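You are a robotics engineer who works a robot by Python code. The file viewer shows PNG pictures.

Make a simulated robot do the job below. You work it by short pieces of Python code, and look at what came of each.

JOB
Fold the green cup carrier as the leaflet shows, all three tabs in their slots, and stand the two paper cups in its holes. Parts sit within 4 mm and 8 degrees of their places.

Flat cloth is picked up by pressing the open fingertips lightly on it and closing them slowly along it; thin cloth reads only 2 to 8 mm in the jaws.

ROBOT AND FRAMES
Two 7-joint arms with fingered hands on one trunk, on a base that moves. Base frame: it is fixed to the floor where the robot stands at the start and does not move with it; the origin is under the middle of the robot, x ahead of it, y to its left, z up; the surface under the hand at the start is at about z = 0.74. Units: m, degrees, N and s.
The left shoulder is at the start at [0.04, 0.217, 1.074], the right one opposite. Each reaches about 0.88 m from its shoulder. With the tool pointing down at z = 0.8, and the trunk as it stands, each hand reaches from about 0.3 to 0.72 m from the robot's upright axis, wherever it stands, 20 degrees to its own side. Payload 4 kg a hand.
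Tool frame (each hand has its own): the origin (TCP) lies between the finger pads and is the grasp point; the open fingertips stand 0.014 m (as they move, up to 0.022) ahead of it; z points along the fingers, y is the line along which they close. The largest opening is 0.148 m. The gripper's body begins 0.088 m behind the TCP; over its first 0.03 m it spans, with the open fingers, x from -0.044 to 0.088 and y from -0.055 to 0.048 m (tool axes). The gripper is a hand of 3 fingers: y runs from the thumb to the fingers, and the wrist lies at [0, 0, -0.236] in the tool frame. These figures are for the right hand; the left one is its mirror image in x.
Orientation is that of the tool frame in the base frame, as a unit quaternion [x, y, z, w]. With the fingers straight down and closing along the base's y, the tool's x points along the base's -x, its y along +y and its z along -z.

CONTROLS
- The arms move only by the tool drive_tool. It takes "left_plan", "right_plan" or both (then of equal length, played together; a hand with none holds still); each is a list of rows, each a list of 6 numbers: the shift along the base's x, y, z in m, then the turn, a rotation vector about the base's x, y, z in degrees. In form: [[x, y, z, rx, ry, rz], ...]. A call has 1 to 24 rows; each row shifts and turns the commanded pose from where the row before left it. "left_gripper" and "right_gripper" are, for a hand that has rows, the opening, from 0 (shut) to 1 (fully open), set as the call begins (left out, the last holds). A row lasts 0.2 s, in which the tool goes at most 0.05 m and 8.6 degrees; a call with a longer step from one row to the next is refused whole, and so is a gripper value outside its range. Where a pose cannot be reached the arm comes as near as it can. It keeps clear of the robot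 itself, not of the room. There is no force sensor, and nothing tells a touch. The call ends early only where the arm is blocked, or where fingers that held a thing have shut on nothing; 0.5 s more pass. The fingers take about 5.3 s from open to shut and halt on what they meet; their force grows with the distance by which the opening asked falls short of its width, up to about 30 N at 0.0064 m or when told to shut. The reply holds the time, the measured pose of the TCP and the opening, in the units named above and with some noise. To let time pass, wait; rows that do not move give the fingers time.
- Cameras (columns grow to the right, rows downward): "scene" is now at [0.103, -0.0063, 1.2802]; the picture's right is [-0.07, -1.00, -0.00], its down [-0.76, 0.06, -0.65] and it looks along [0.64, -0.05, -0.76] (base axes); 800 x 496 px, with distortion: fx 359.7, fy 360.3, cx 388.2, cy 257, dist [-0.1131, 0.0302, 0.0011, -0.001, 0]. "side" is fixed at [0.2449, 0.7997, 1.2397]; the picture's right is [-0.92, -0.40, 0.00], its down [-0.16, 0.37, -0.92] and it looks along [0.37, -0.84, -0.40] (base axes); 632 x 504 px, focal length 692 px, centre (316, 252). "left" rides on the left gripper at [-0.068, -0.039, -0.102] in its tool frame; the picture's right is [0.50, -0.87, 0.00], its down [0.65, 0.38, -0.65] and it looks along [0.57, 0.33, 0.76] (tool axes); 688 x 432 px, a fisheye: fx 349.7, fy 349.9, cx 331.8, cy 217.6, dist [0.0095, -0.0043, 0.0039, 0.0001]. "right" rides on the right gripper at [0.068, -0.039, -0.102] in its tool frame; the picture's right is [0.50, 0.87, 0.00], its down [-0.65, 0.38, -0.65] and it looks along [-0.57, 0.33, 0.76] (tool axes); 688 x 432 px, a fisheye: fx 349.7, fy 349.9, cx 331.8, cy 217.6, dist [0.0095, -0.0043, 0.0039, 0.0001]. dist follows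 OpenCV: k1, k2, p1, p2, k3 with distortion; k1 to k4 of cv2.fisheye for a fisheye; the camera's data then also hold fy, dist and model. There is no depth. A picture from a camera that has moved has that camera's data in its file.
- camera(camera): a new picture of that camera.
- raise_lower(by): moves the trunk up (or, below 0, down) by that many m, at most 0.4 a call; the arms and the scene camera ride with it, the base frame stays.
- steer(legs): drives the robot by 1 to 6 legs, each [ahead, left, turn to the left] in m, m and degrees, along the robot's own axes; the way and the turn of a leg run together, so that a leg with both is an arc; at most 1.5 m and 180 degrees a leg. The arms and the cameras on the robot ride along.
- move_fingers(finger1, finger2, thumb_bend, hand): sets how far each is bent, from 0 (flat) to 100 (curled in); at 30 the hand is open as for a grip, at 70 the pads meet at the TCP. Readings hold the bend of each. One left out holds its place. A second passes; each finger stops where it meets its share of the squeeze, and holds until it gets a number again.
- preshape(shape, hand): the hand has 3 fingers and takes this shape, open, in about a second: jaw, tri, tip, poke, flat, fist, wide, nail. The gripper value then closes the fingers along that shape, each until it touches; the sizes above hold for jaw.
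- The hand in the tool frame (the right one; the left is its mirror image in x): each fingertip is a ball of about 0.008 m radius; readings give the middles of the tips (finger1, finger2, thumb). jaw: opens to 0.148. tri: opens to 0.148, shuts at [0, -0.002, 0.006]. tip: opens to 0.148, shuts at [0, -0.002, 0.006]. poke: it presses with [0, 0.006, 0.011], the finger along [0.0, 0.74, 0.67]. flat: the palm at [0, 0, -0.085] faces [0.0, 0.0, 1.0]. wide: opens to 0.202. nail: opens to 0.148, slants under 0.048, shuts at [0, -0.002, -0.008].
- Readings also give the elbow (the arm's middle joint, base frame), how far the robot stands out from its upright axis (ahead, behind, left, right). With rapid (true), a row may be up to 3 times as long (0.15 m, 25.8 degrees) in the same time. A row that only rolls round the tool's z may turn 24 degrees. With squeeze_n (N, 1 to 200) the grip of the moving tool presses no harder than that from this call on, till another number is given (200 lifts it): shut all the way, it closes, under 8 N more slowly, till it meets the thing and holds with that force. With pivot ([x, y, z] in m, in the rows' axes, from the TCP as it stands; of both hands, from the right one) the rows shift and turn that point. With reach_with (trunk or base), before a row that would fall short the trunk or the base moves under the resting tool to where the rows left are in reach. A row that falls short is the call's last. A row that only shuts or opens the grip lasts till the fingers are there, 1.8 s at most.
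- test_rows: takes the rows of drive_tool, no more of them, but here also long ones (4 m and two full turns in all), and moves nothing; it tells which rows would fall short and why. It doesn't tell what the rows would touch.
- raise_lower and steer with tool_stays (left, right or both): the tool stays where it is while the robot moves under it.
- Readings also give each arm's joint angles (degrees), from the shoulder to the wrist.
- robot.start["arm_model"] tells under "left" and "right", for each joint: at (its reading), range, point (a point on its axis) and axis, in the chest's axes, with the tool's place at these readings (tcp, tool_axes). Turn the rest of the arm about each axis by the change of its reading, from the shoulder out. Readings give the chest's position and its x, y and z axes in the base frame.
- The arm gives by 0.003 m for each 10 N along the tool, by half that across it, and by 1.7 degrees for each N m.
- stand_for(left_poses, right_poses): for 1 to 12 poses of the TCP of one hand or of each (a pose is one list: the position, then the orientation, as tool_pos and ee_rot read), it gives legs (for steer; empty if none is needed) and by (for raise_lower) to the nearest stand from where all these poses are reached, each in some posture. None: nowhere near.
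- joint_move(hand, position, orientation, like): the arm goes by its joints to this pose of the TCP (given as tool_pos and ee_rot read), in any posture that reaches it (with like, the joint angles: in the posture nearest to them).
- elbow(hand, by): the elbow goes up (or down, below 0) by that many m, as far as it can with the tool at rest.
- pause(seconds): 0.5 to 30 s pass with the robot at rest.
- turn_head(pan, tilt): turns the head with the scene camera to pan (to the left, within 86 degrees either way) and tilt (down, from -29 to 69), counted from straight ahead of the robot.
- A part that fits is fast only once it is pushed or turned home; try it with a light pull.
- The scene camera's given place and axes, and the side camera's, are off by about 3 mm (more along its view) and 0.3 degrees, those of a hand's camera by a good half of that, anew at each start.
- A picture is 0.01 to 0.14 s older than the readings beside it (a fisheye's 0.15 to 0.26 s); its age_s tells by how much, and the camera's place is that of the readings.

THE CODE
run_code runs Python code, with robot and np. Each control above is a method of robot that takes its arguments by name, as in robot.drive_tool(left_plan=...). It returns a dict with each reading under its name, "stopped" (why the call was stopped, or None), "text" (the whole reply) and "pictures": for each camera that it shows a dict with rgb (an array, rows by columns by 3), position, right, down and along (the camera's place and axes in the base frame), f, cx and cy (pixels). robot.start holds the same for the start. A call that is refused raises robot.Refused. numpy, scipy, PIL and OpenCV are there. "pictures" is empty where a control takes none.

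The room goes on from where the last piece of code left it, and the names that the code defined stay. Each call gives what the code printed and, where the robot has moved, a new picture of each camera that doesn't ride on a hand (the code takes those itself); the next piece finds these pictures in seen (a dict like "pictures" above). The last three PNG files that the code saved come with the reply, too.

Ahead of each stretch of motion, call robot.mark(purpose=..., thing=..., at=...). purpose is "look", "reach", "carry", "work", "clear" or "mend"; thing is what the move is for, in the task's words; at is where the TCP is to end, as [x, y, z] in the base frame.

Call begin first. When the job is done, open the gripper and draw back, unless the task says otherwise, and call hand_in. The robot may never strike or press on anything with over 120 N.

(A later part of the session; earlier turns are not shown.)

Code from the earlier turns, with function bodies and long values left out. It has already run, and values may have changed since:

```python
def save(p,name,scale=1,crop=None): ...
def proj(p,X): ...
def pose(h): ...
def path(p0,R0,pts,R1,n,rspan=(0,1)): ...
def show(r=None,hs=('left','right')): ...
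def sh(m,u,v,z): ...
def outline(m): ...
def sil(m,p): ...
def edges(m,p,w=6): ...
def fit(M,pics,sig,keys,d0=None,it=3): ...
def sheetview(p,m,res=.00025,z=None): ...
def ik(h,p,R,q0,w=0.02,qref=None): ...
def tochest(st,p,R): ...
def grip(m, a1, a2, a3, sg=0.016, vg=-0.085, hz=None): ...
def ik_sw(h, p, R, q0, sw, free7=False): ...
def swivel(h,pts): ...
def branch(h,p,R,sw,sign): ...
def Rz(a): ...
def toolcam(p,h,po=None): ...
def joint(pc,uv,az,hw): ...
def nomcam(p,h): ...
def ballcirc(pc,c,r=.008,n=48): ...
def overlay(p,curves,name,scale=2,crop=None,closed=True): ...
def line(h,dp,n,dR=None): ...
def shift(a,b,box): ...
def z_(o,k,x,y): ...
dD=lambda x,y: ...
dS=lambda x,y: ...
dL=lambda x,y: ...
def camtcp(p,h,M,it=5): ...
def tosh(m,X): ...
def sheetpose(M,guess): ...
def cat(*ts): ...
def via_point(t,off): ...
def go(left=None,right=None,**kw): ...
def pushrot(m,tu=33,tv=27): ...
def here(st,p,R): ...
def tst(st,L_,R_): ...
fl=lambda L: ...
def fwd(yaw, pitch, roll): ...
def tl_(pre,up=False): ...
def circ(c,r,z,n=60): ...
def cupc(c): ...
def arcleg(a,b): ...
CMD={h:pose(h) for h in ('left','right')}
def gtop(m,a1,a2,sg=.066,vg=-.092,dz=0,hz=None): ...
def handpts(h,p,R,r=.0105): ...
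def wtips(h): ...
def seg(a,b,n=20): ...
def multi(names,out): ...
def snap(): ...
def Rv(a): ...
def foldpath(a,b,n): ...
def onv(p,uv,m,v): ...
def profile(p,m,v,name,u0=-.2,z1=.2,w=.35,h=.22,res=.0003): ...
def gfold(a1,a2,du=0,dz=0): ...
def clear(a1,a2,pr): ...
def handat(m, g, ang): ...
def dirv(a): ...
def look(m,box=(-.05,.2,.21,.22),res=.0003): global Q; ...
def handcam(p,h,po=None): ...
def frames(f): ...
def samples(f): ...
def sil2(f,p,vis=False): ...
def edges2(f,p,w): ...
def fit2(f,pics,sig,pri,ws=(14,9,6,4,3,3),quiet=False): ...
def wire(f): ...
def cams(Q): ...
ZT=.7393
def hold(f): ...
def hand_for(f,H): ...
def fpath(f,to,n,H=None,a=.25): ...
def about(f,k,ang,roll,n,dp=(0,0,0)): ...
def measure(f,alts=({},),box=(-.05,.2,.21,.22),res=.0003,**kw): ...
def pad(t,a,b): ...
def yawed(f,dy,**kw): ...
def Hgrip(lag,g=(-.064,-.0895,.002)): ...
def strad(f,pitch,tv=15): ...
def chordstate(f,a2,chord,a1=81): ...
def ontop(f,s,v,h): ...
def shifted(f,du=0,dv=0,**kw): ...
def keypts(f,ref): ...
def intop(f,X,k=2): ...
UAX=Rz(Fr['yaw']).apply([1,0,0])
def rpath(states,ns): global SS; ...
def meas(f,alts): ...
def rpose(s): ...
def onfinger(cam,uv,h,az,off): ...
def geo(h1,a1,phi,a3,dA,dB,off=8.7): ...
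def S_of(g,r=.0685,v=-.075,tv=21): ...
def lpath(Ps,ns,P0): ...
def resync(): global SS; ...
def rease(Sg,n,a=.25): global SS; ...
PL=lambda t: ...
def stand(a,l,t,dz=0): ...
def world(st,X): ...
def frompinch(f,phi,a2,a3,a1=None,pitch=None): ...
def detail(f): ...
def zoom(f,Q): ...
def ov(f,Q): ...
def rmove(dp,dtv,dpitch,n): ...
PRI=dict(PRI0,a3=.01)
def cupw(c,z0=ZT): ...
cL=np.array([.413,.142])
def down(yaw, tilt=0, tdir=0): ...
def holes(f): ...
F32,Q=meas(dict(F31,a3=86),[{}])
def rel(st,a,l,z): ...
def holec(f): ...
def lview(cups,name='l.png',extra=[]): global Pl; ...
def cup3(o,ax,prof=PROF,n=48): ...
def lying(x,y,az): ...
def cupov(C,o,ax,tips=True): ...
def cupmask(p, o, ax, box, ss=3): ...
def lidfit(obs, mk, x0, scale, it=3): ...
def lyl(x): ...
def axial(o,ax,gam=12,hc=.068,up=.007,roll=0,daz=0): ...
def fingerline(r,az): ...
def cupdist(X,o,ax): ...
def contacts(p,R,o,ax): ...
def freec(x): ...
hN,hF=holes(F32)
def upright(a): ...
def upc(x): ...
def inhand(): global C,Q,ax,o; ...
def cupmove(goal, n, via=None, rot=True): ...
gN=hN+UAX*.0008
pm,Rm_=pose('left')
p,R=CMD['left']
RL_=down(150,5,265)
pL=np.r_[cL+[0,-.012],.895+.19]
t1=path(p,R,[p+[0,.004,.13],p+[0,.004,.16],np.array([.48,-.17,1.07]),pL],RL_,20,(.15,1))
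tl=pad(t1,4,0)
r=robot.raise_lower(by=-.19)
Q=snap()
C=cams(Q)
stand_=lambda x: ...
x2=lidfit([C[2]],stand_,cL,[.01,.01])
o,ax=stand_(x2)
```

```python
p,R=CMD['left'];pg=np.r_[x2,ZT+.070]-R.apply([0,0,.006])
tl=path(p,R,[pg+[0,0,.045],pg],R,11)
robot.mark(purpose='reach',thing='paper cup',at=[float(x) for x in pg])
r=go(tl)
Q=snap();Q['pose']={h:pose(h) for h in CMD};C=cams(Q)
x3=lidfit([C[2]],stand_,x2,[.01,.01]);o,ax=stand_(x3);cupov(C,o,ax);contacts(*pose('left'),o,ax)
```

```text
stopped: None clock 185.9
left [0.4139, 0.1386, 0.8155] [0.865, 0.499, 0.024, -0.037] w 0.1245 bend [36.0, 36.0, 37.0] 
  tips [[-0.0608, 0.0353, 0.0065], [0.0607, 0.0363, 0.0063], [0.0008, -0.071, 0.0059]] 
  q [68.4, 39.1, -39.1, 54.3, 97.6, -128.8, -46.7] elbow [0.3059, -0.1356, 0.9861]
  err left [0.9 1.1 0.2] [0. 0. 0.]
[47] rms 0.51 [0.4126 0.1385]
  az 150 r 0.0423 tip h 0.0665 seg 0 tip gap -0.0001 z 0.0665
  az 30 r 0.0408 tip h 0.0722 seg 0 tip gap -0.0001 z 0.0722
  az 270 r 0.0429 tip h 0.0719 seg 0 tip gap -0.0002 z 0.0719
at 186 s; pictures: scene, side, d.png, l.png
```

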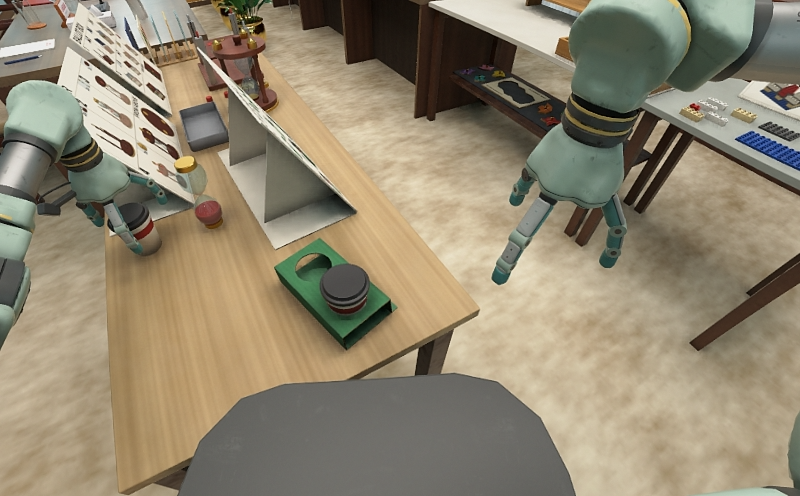

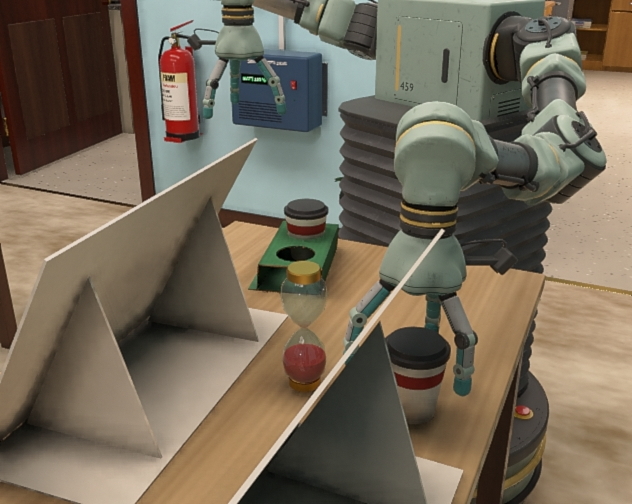

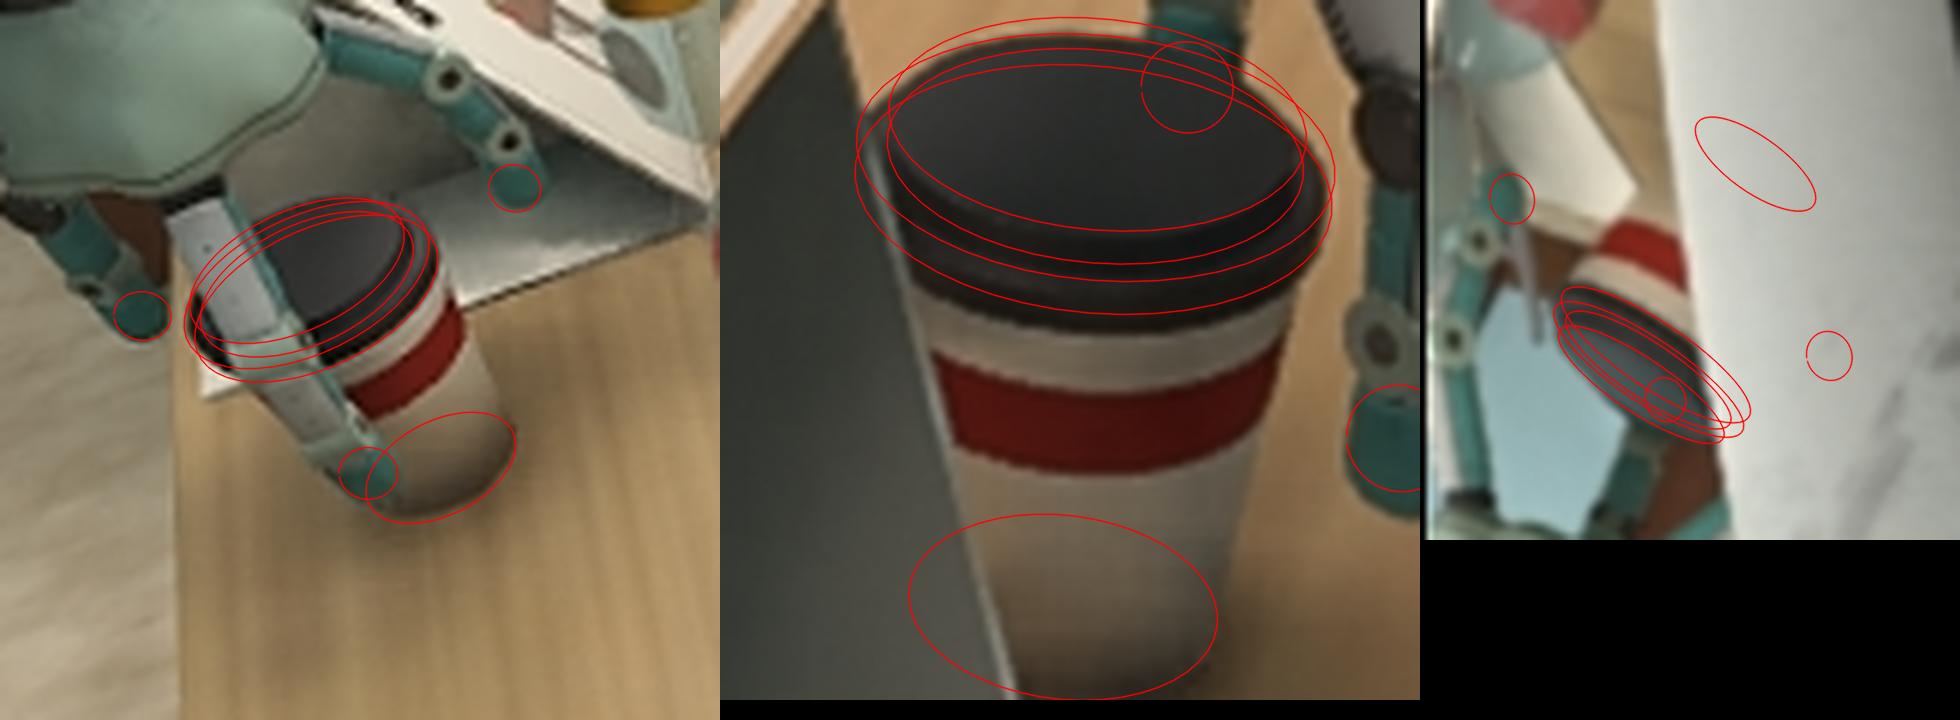

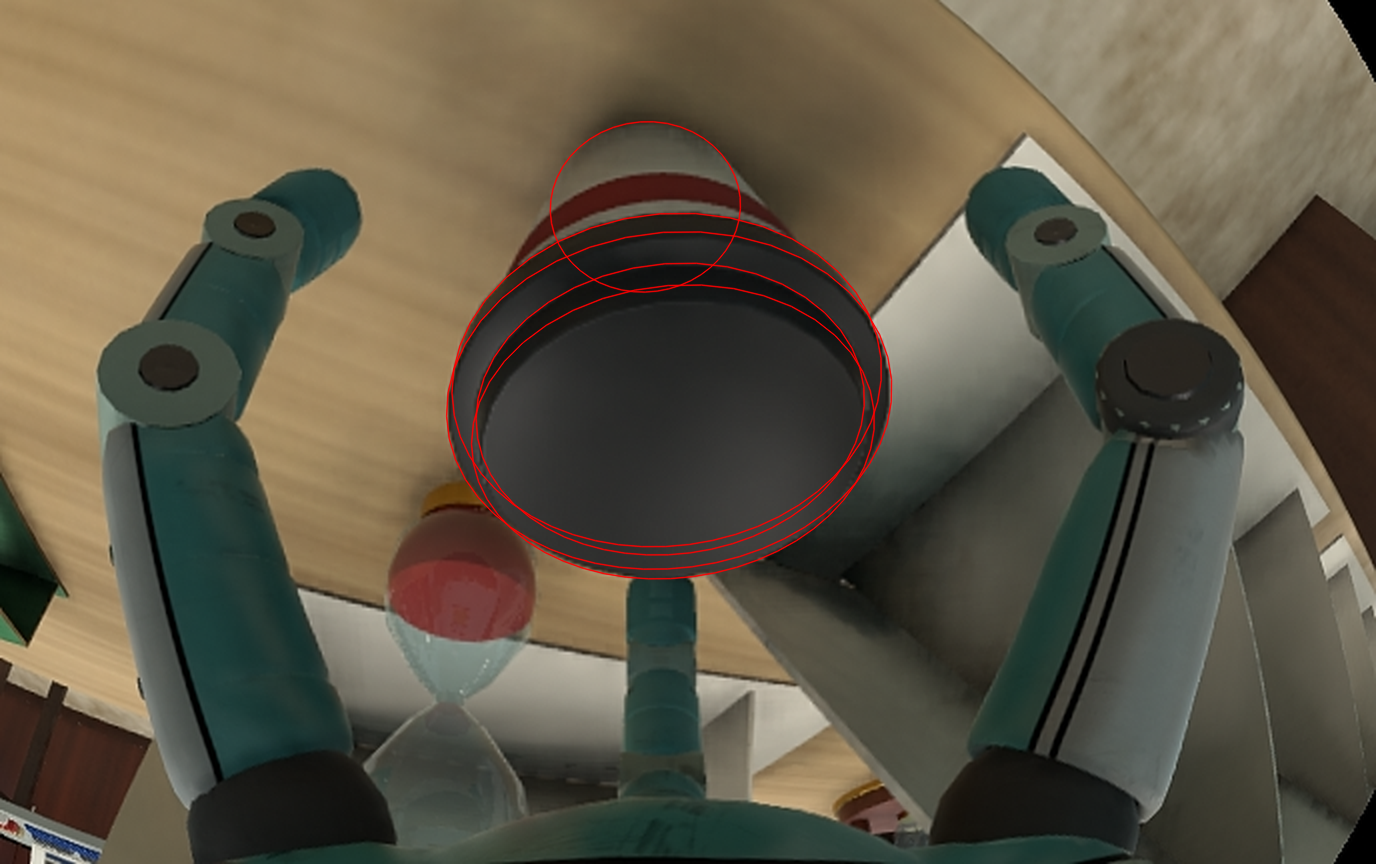

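```python
r=go(left=line('left',(0,0,0),1),left_gripper=0,squeeze_n=8)
pm,Rm_=pose('left');ot=Rm_.inv().apply(o-pm);at=Rm_.inv().apply(ax)
inhand();cupov(C,o,ax);print(cupdist(wtips('left'),o,ax))
F33,C3=fit2(F32,[C[0],C[1],C[3]],[1,1,2],dict(PRI,a1=.5,a2=.5),quiet=True,ws=(6,4,3,3));print(holes(F33),holes(F32))
```

```text
stopped: None clock 189.2
left [0.4137, 0.1386, 0.8151] [0.865, 0.499, 0.024, -0.036] w 0.0657 bend [53.0, 53.0, 52.0] 
  tips [[-0.034, 0.0203, 0.0059], [0.0346, 0.0191, 0.006], [-0.0005, -0.0414, 0.0057]] 
  q [68.3, 39.1, -39.1, 54.3, 97.6, -128.8, -46.7] elbow [0.3059, -0.1356, 0.9861]
  err left [ 0.7  1.1 -0.2] [-0.1  -0.06 -0.  ]
expected [0.4126 0.1385 0.7393] [-0. -0.  1.]
[35, 40] rms 0.30 [ 0.4129  0.1395  0.8285 -0.4654 -0.5299]
fit [0.4137 0.1404 0.7396] [-0.0081 -0.0092  0.9999]
(array([-0.0015, -0.0024, -0.0017]), array([0.0666, 0.0711, 0.0715]))
[85, 54, 66] rms 0.98 x 0.6540(0.0011) y -0.1774(0.0012) z 0.7369(0.0011) yaw 13.8791(0.1531) pitch 0.0248(0.2887) roll 0.4473(0.1574) a1 86.9429(0.3066) a2 93.0629(0.3205) a3 85.9997(0.0100)
[array([ 0.7113, -0.2111,  0.7839]), array([ 0.6892, -0.1216,  0.7846])] [array([ 0.711 , -0.2126,  0.787 ]), array([ 0.6882, -0.1232,  0.787 ])]
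at 189 s; pictures: scene, side, d.png, l.png
```

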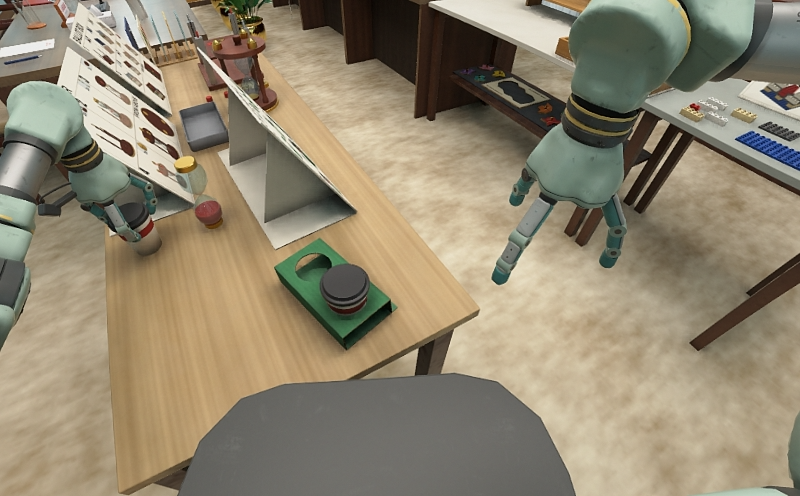

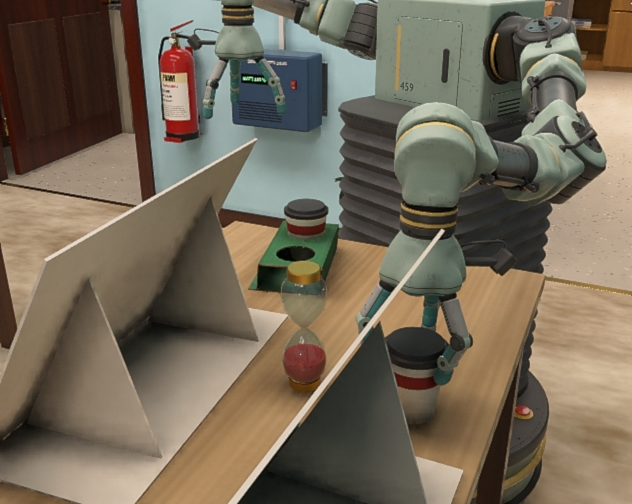

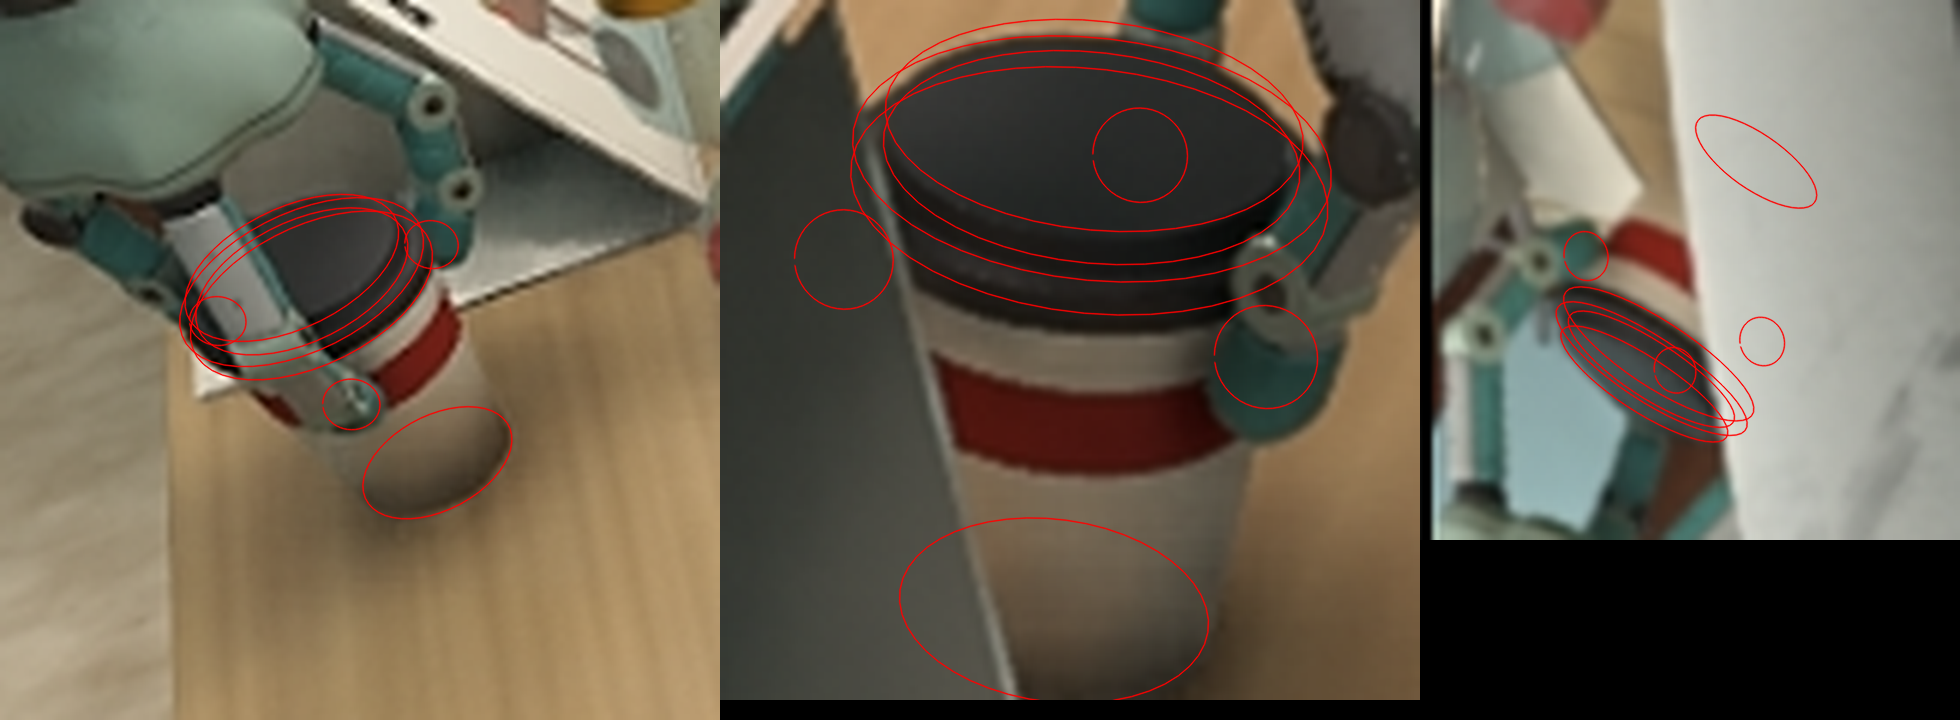

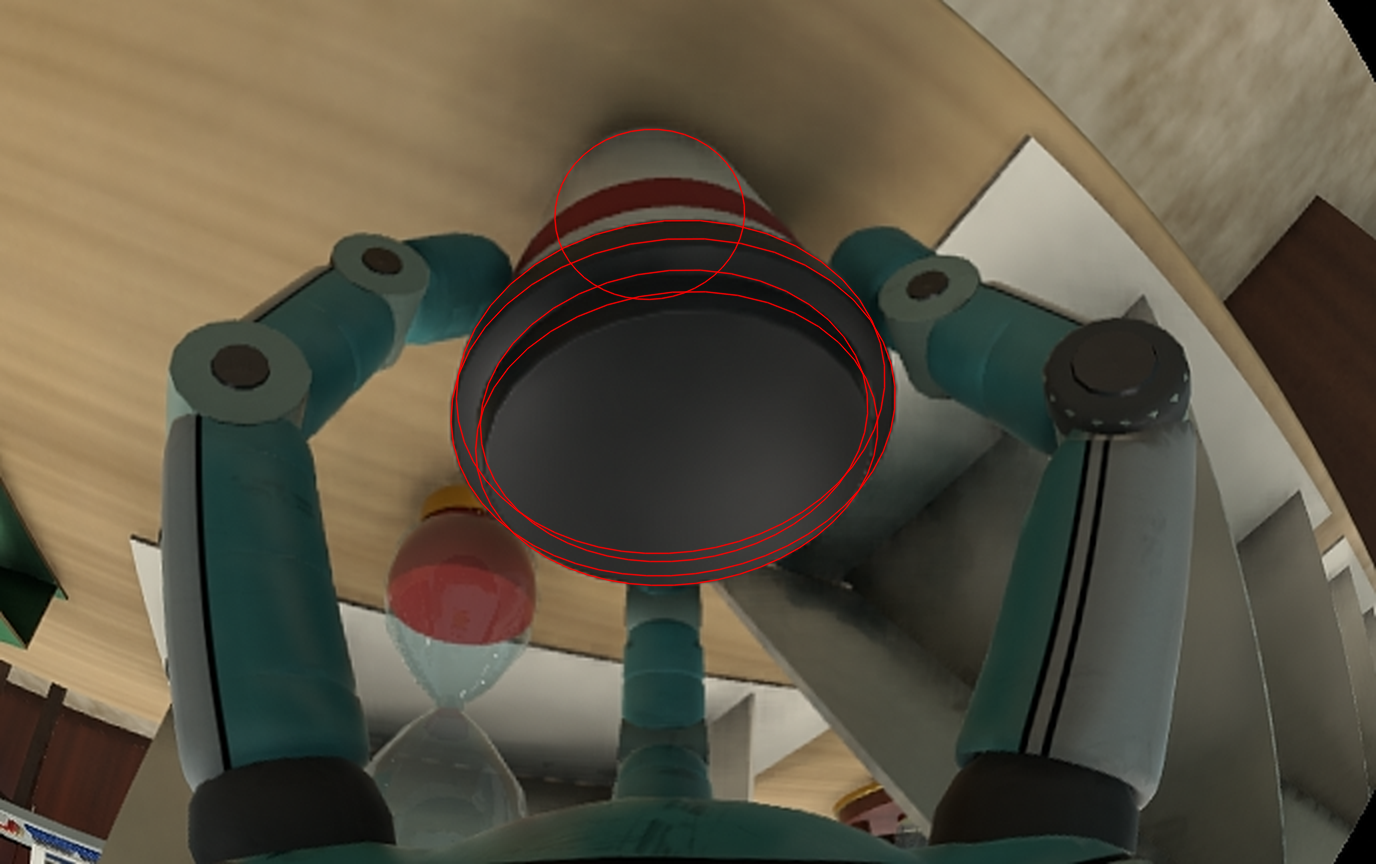

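```python
pm,Rm_=pose('left');ot=Rm_.inv().apply(o-pm);at=Rm_.inv().apply(ax)
gF=hF+UAX*.0008
p,R=CMD['left'];R1=Rz(-46)*upright(R.apply(at))*R;o0=p+R.apply(ot)
ob,Rs=path(o0,R,[o0+[0,-.005,.10],np.array([.41,-.08,.83]),np.array([.56,-.125,.825]),gF+[-.005,0,.045],gF+[0,0,.014]],R1,20,(.15,.9))
tl=(np.array([b-r_.apply(ot) for b,r_ in zip(ob,Rs)]),Rs)
print('hourglass',np.linalg.norm(ob[:,:2]-[.552,.139],axis=1).min(),'stand',np.linalg.norm(ob[:,:2]-[.69,-.006],axis=1).min(),'cup',np.linalg.norm(ob[:,:2]-hN[:2],axis=1).min());print(ob[::2].round(3))
robot.mark(purpose='carry',thing='paper cup',at=[float(x) for x in tl[0][-1]])
r=go(tl)
if r: inhand();cupov(C,o,ax);overlay(C[2],[proj(C[2],k) for k in cup3(o,ax)+holec(F32)+wire(F32)],'l.png',2,closed=False);print(gF)
```

```text
hourglass 0.13912603077338878 stand 0.11702980546942378 cup 0.09219868408653846
[[ 0.413  0.139  0.74 ]
 [ 0.413  0.137  0.752]
 [ 0.414  0.117  0.782]
 [ 0.425  0.065  0.808]
 [ 0.449  0.01   0.821]
 [ 0.485 -0.04   0.826]
 [ 0.533 -0.079  0.827]
 [ 0.589 -0.106  0.825]
 [ 0.646 -0.12   0.82 ]
 [ 0.681 -0.123  0.81 ]
 [ 0.689 -0.123  0.801]]
stopped: None clock 194.4
left [0.6904, -0.1229, 0.8758] [0.992, 0.123, 0.028, -0.023] w 0.0649 bend [53.0, 53.0, 51.0] 
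  tips [[-0.0328, 0.019, 0.0059], [0.0346, 0.0191, 0.0061], [-0.0005, -0.0414, 0.0057]] 
  q [78.8, 24.5, -66.1, 101.8, 132.3, -138.4, -14.6] elbow [0.4118, -0.1245, 1.0188]
  err left [ 1.8  1.3 -0.7] [-0.17  0.21  0.19]
expected [ 0.6904 -0.1219  0.8002] [0.0037 0.003  1.    ]
[15, 49] rms 0.17 [ 0.6911 -0.1217  0.8892  0.0192 -0.3198]
fit [ 0.691  -0.1212  0.8002] [ 0.0003 -0.0056  1.    ]
[ 0.6889 -0.123   0.787 ]
at 194 s; pictures: scene, side, d.png, l.png
```

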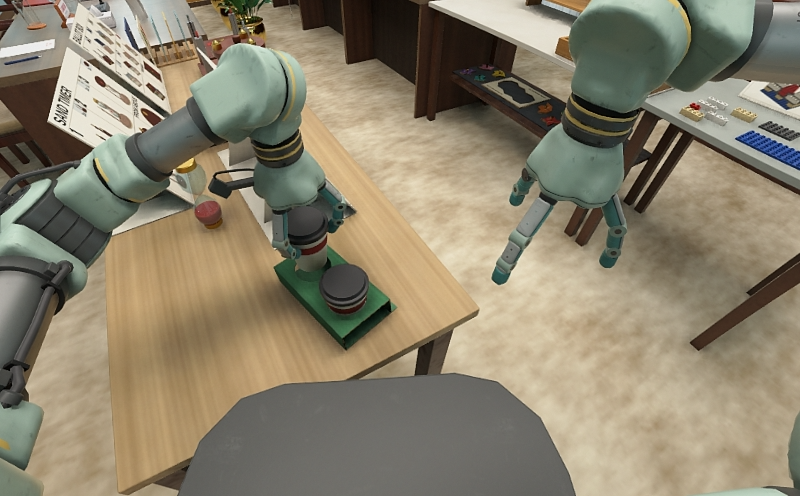

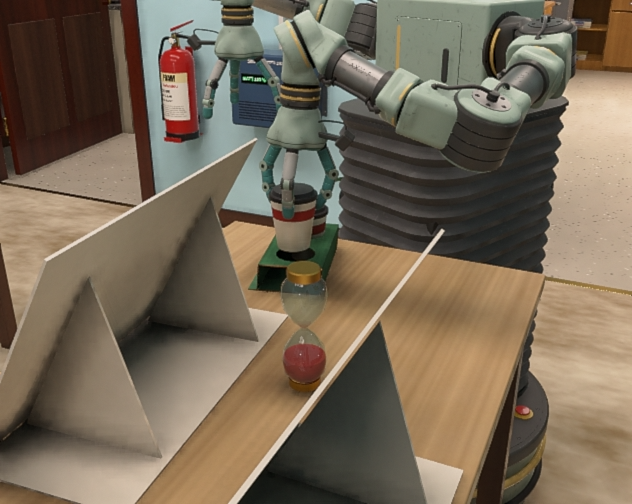

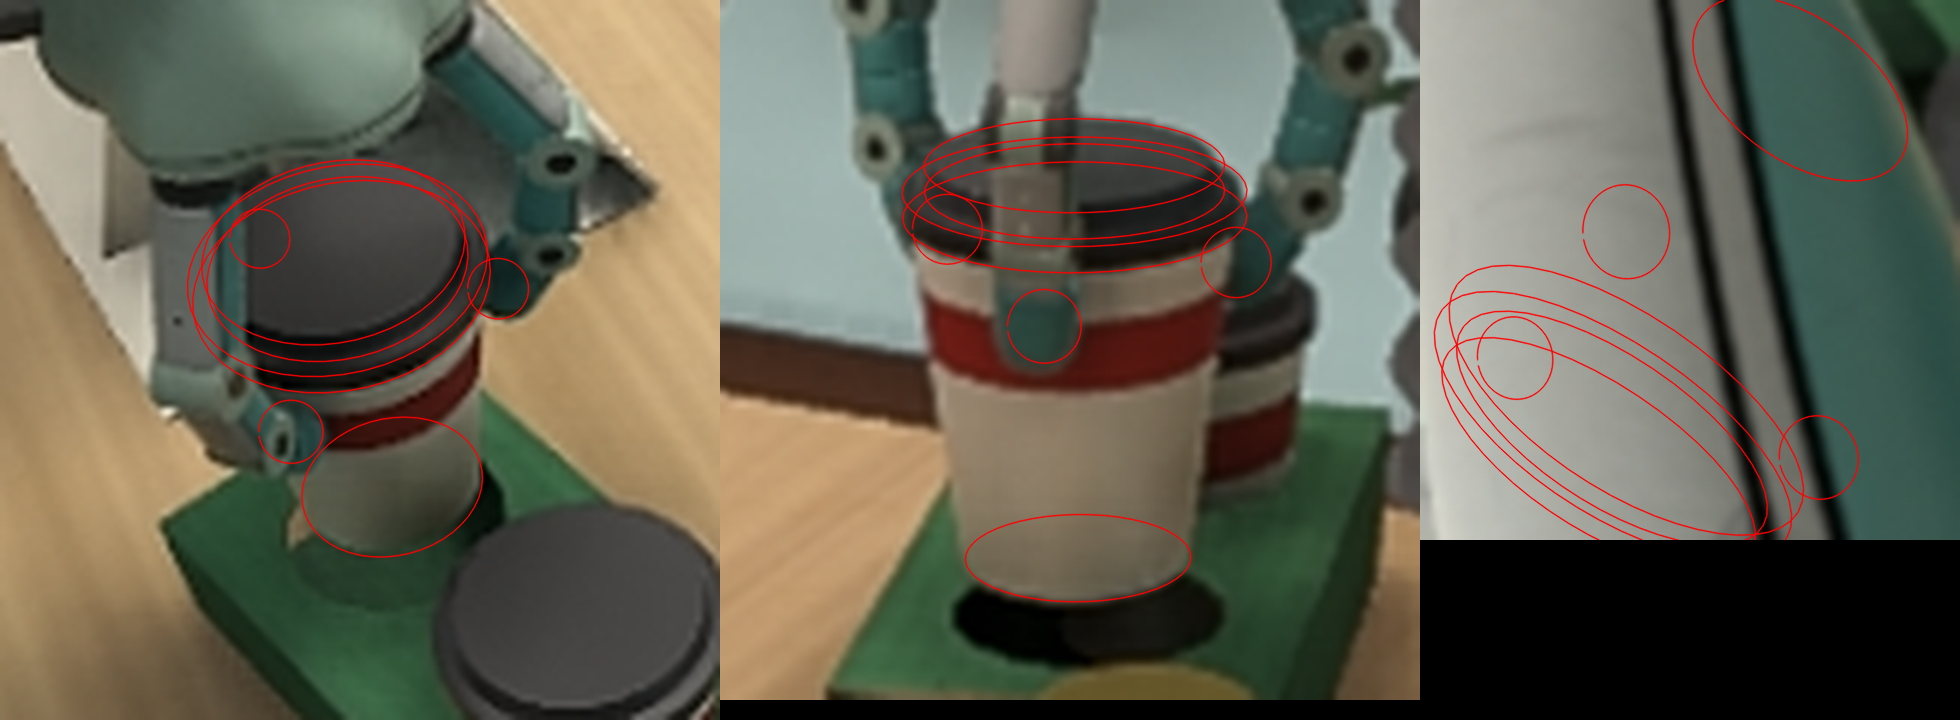

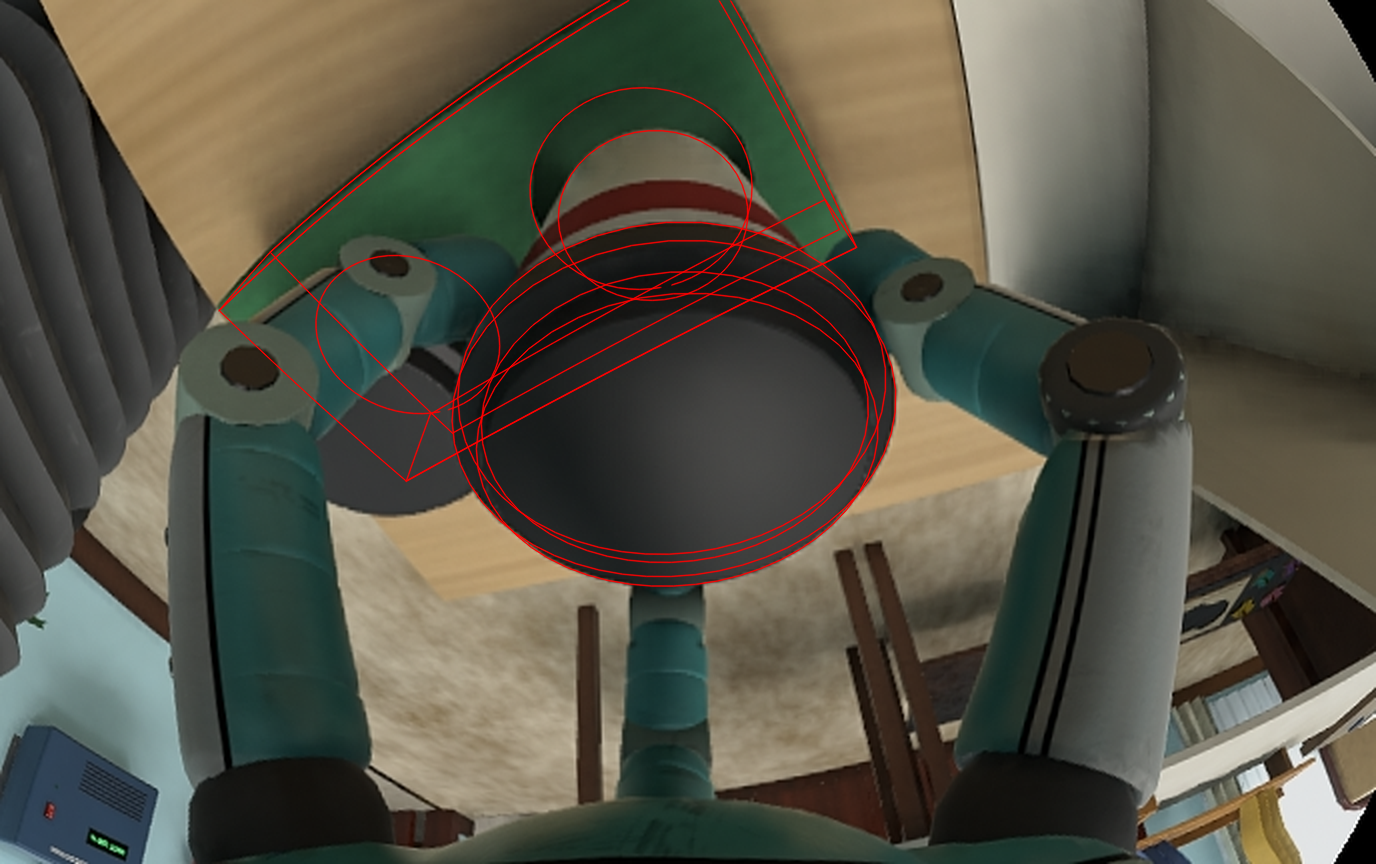

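```python
pm,Rm_=pose('left');ot=Rm_.inv().apply(o-pm);at=Rm_.inv().apply(ax)
tl=cupmove(gF+[0,0,-.015],7,[gF+[0,0,.008]])
robot.mark(purpose='carry',thing='paper cup',at=[float(x) for x in tl[0][-1]-[0,0,.0305]])
r=go(tl);inhand();pm,Rm_=pose('left');slip=np.linalg.norm(Rm_.inv().apply(o-pm)-ot);print('slip',slip)
if slip<.002 and np.linalg.norm(o[:2]-gF[:2])<.003:
    ot=Rm_.inv().apply(o-pm);at=Rm_.inv().apply(ax)
    r=go(cupmove(np.r_[gF[:2],.7413],6,[gF+[0,0,-.025]],rot=False));inhand()
cupov(C,o,ax);overlay(C[2],[proj(C[2],k) for k in cup3(o,ax)+holec(F32)+wire(F32)],'l.png',2,closed=False);print(gF,wtips('left')[:,2]-ZT)
```

```text
stopped: None clock 196.0
left [0.6861, -0.1239, 0.8487] [0.992, 0.123, 0.03, -0.023] w 0.0649 bend [53.0, 53.0, 51.0] 
  tips [[-0.0328, 0.019, 0.0059], [0.0346, 0.0191, 0.0061], [-0.0005, -0.0414, 0.0057]] 
  q [74.6, 24.8, -65.4, 102.6, 127.8, -137.4, -16.2] elbow [0.4089, -0.1291, 0.9967]
  err left [-0.4  1.8  0.4] [0.17 0.   0.19]
expected [ 0.687  -0.1221  0.7731] [-0.0036 -0.0061  1.    ]
[25, 48] rms 0.38 [ 0.6871 -0.1226  0.8617 -0.8339 -0.1918]
fit [ 0.6884 -0.1223  0.7728] [-0.0146 -0.0033  0.9999]
slip 0.001435021558441345
stopped: None clock 197.6
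left [0.6888, -0.1256, 0.8178] [0.992, 0.124, 0.031, -0.022] w 0.065 bend [53.0, 53.0, 51.0] 
  tips [[-0.0342, 0.0187, 0.0055], [0.034, 0.0193, 0.0061], [-0.0005, -0.0414, 0.0057]] 
  q [70.0, 24.4, -64.5, 102.4, 122.4, -136.2, -18.6] elbow [0.4062, -0.1358, 0.9693]
  err left [1.7 0.8 1. ] [ 0.07 -0.13  0.3 ]
expected [ 0.6913 -0.1241  0.7419] [-0.0168 -0.0016  0.9999]
[23, 40] rms 0.32 [ 0.6888 -0.1242  0.8316 -0.2879  0.0573]
fit [ 0.6892 -0.1243  0.7426] [-0.005  0.001  1.   ]
[ 0.6889 -0.123   0.787 ] [0.0701 0.074  0.0743]
at 198 s; pictures: scene, side, d.png, l.png
```

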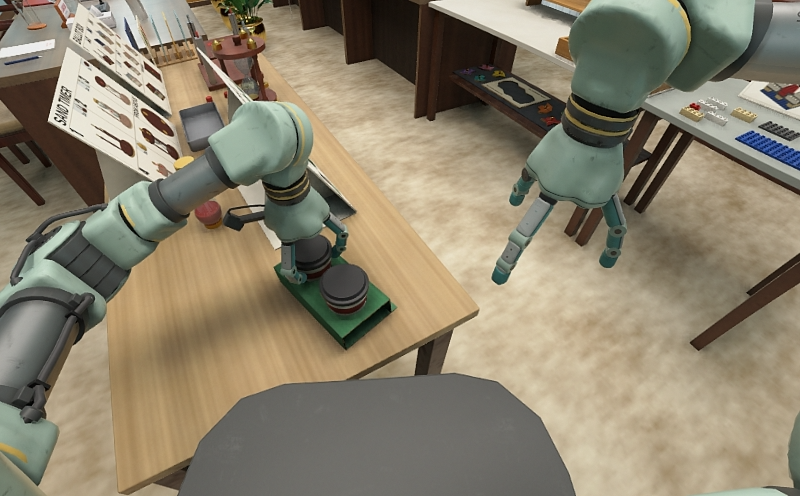

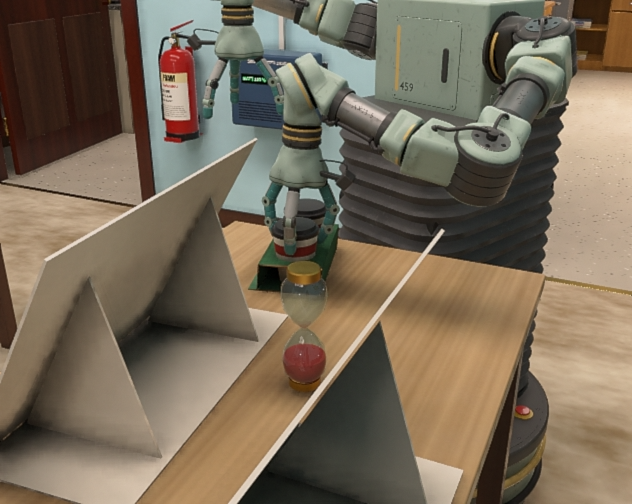

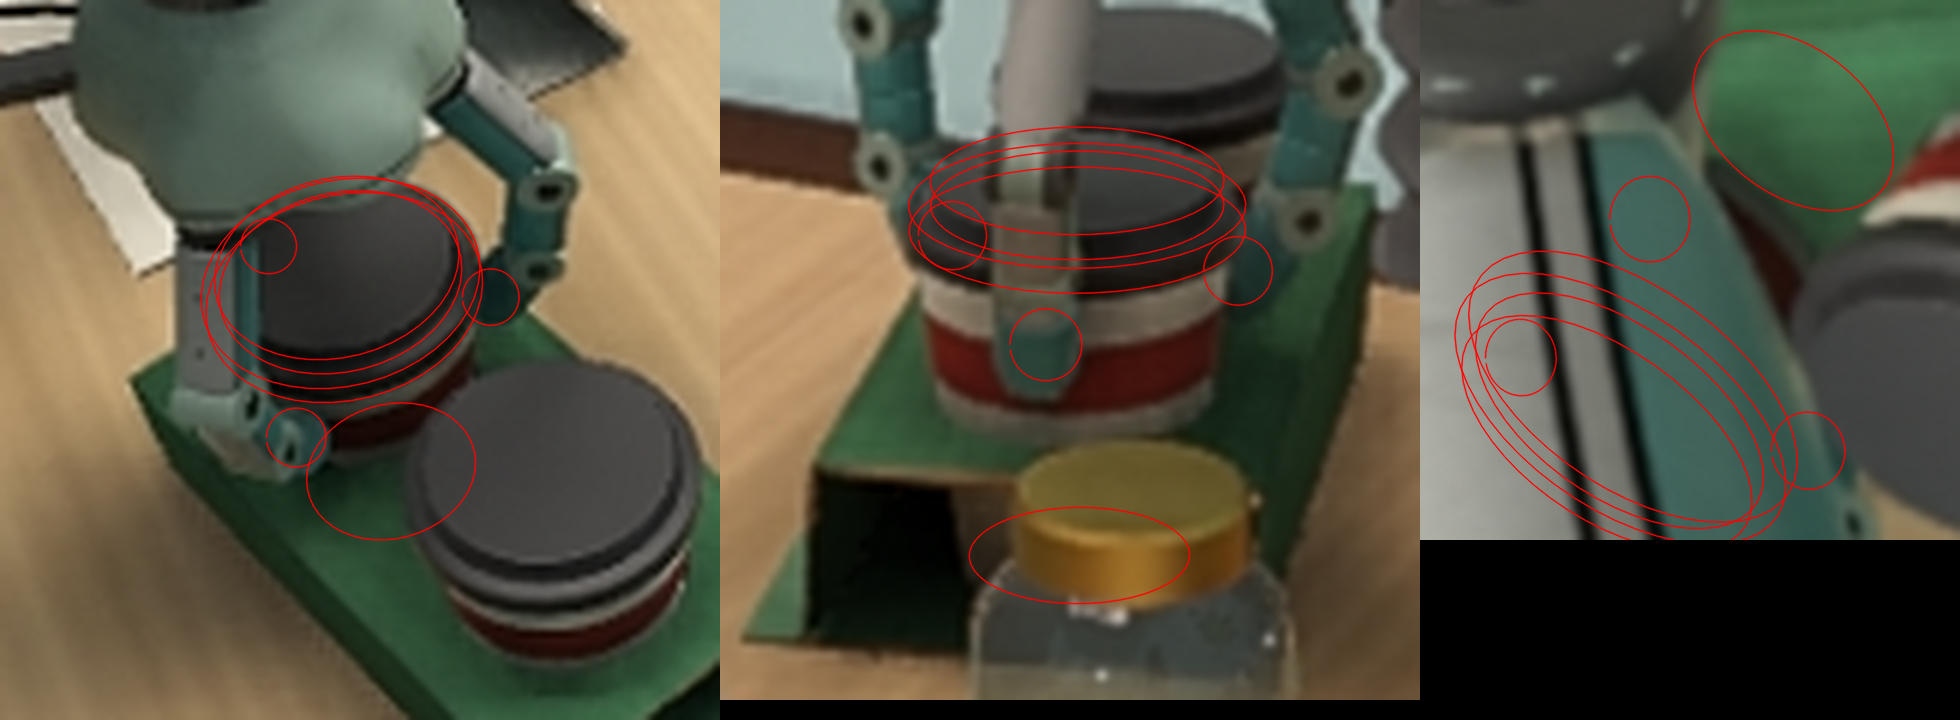

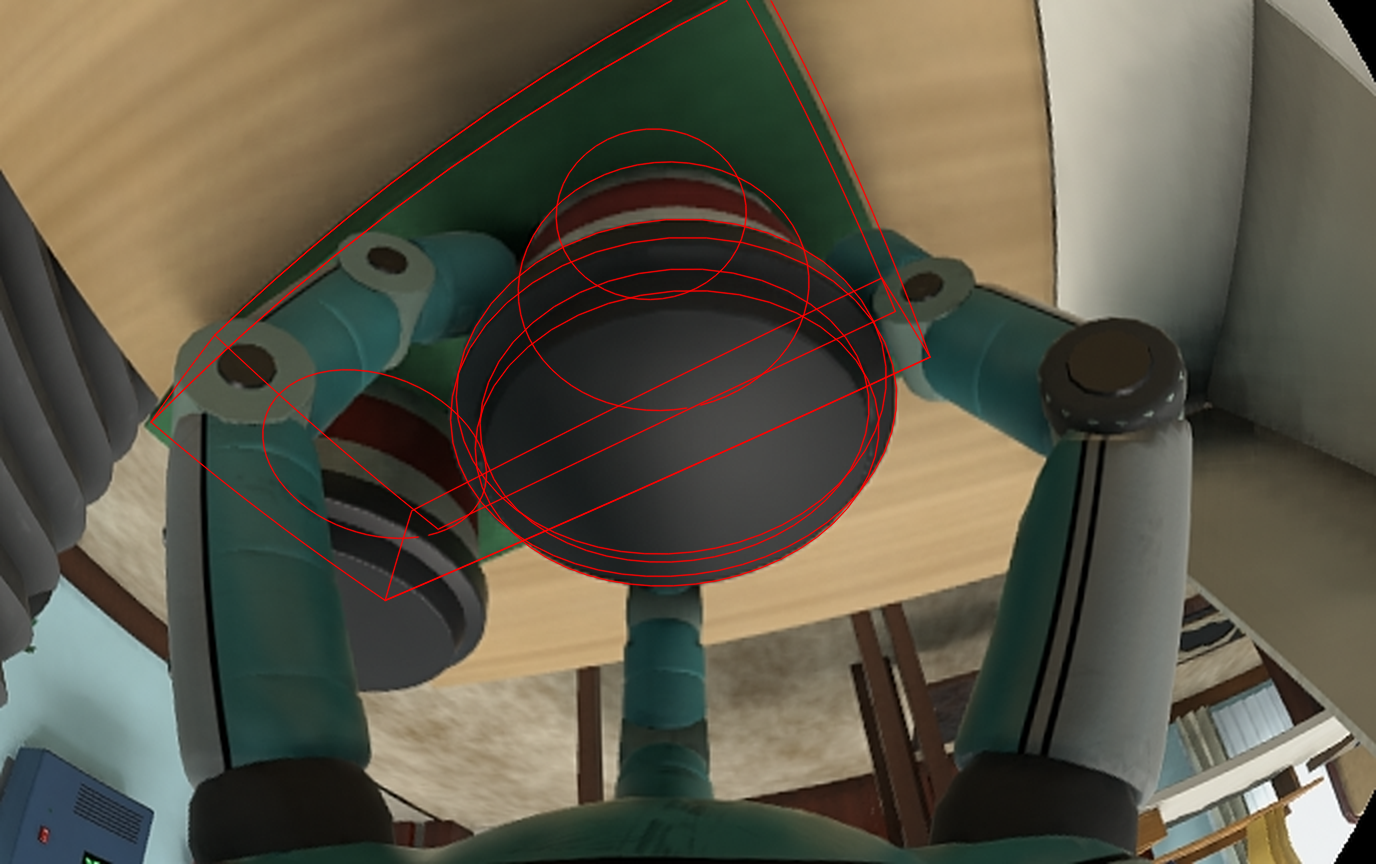

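```python
p,R=CMD['left'];g=np.array([.54,-.17,.95])
tl=pad(path(p,R,[p+[0,0,.09],p+[0,-.005,.13],g],R,13),4,0)
robot.mark(purpose='clear',thing='paper cup',at=[float(x) for x in g])
r=go(tl,left_gripper=.8)
Q=snap();Q['pose']={h:pose(h) for h in CMD};C=cams(Q)
F34,C4=fit2(F32,C,[1,1,2,2],PRI,quiet=True,ws=(6,4,3,3));keypts(F34,F34)
cups=[]
for h in holes(F34):
    x=lidfit([C4[0],C4[2],C4[3]],upc,np.r_[h[:2],h[2]+.044,0,0],[.01,.01,.01,1,1]);oo,aa=upc(x);cups+=cup3(oo,aa);print('lid in sheet',(tosh(F34,x[:3])*1e3).round(1),'foot',(tosh(F34,oo)*1e3).round(1))
for i,n,s,w in ((0,'a.png',5,75),(1,'b.png',6,62)):
    c=proj(C4[i],sh(F34,.05,0,.04))[0].astype(int);save(C4[i],n,s,(c[0]-w,c[1]-w,c[0]+w,c[1]+w))
multi(['a.png','b.png'],'d.png')
overlay(C4[2],[proj(C4[2],k) for k in cups+wire(F34)],'l.png',2,closed=False);save(dict(rgb=255*(Q['right']['rgb']/255)**.75),'r.png',6,(80,130,260,290))
```

```text
stopped: None clock 203.4
left [0.5409, -0.1689, 0.9492] [0.992, 0.123, 0.03, -0.023] w 0.1153 bend [38.0, 38.0, 39.0] 
  tips [[-0.057, 0.0327, 0.006], [0.0575, 0.0335, 0.0058], [0.0001, -0.0668, 0.0055]] 
  q [93.8, 48.2, -70.6, 126.1, 149.3, -131.2, -12.7] elbow [0.2638, -0.1382, 1.0988]
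  err left [ 0.9  1.1 -0.8] [0.17 0.   0.19]
[61, 29, 68, 69] rms 1.04 x 0.6550(0.0010) y -0.1781(0.0011) z 0.7373(0.0010) yaw 13.8729(0.1367) pitch -0.5344(0.3747) roll 0.7462(0.1816) a1 87.3516(0.4931) a2 92.4563(0.5747) a3 85.9996(0.0100)
H1(-0.0,-0.8) H2(-2.5,44.1) H3(97.5,45.4) tab(101.3,-0.7) slot(100.0,0.1) end(116.0,0.3)
[31, 47, 51] rms 0.37 [ 0.7108 -0.2122  0.8277  0.1047  0.0639]
lid in sheet [ 46.  -46.5  90.4] foot [ 45.8 -46.6   1.4]
[60, 46, 7] rms 0.54 [ 0.6885 -0.1218  0.8281 -0.1062 -0.172 ]
lid in sheet [46.  46.6 90.9] foot [46.2 46.8  1.9]
at 203 s; pictures: scene, side, d.png, l.png, r.png
```

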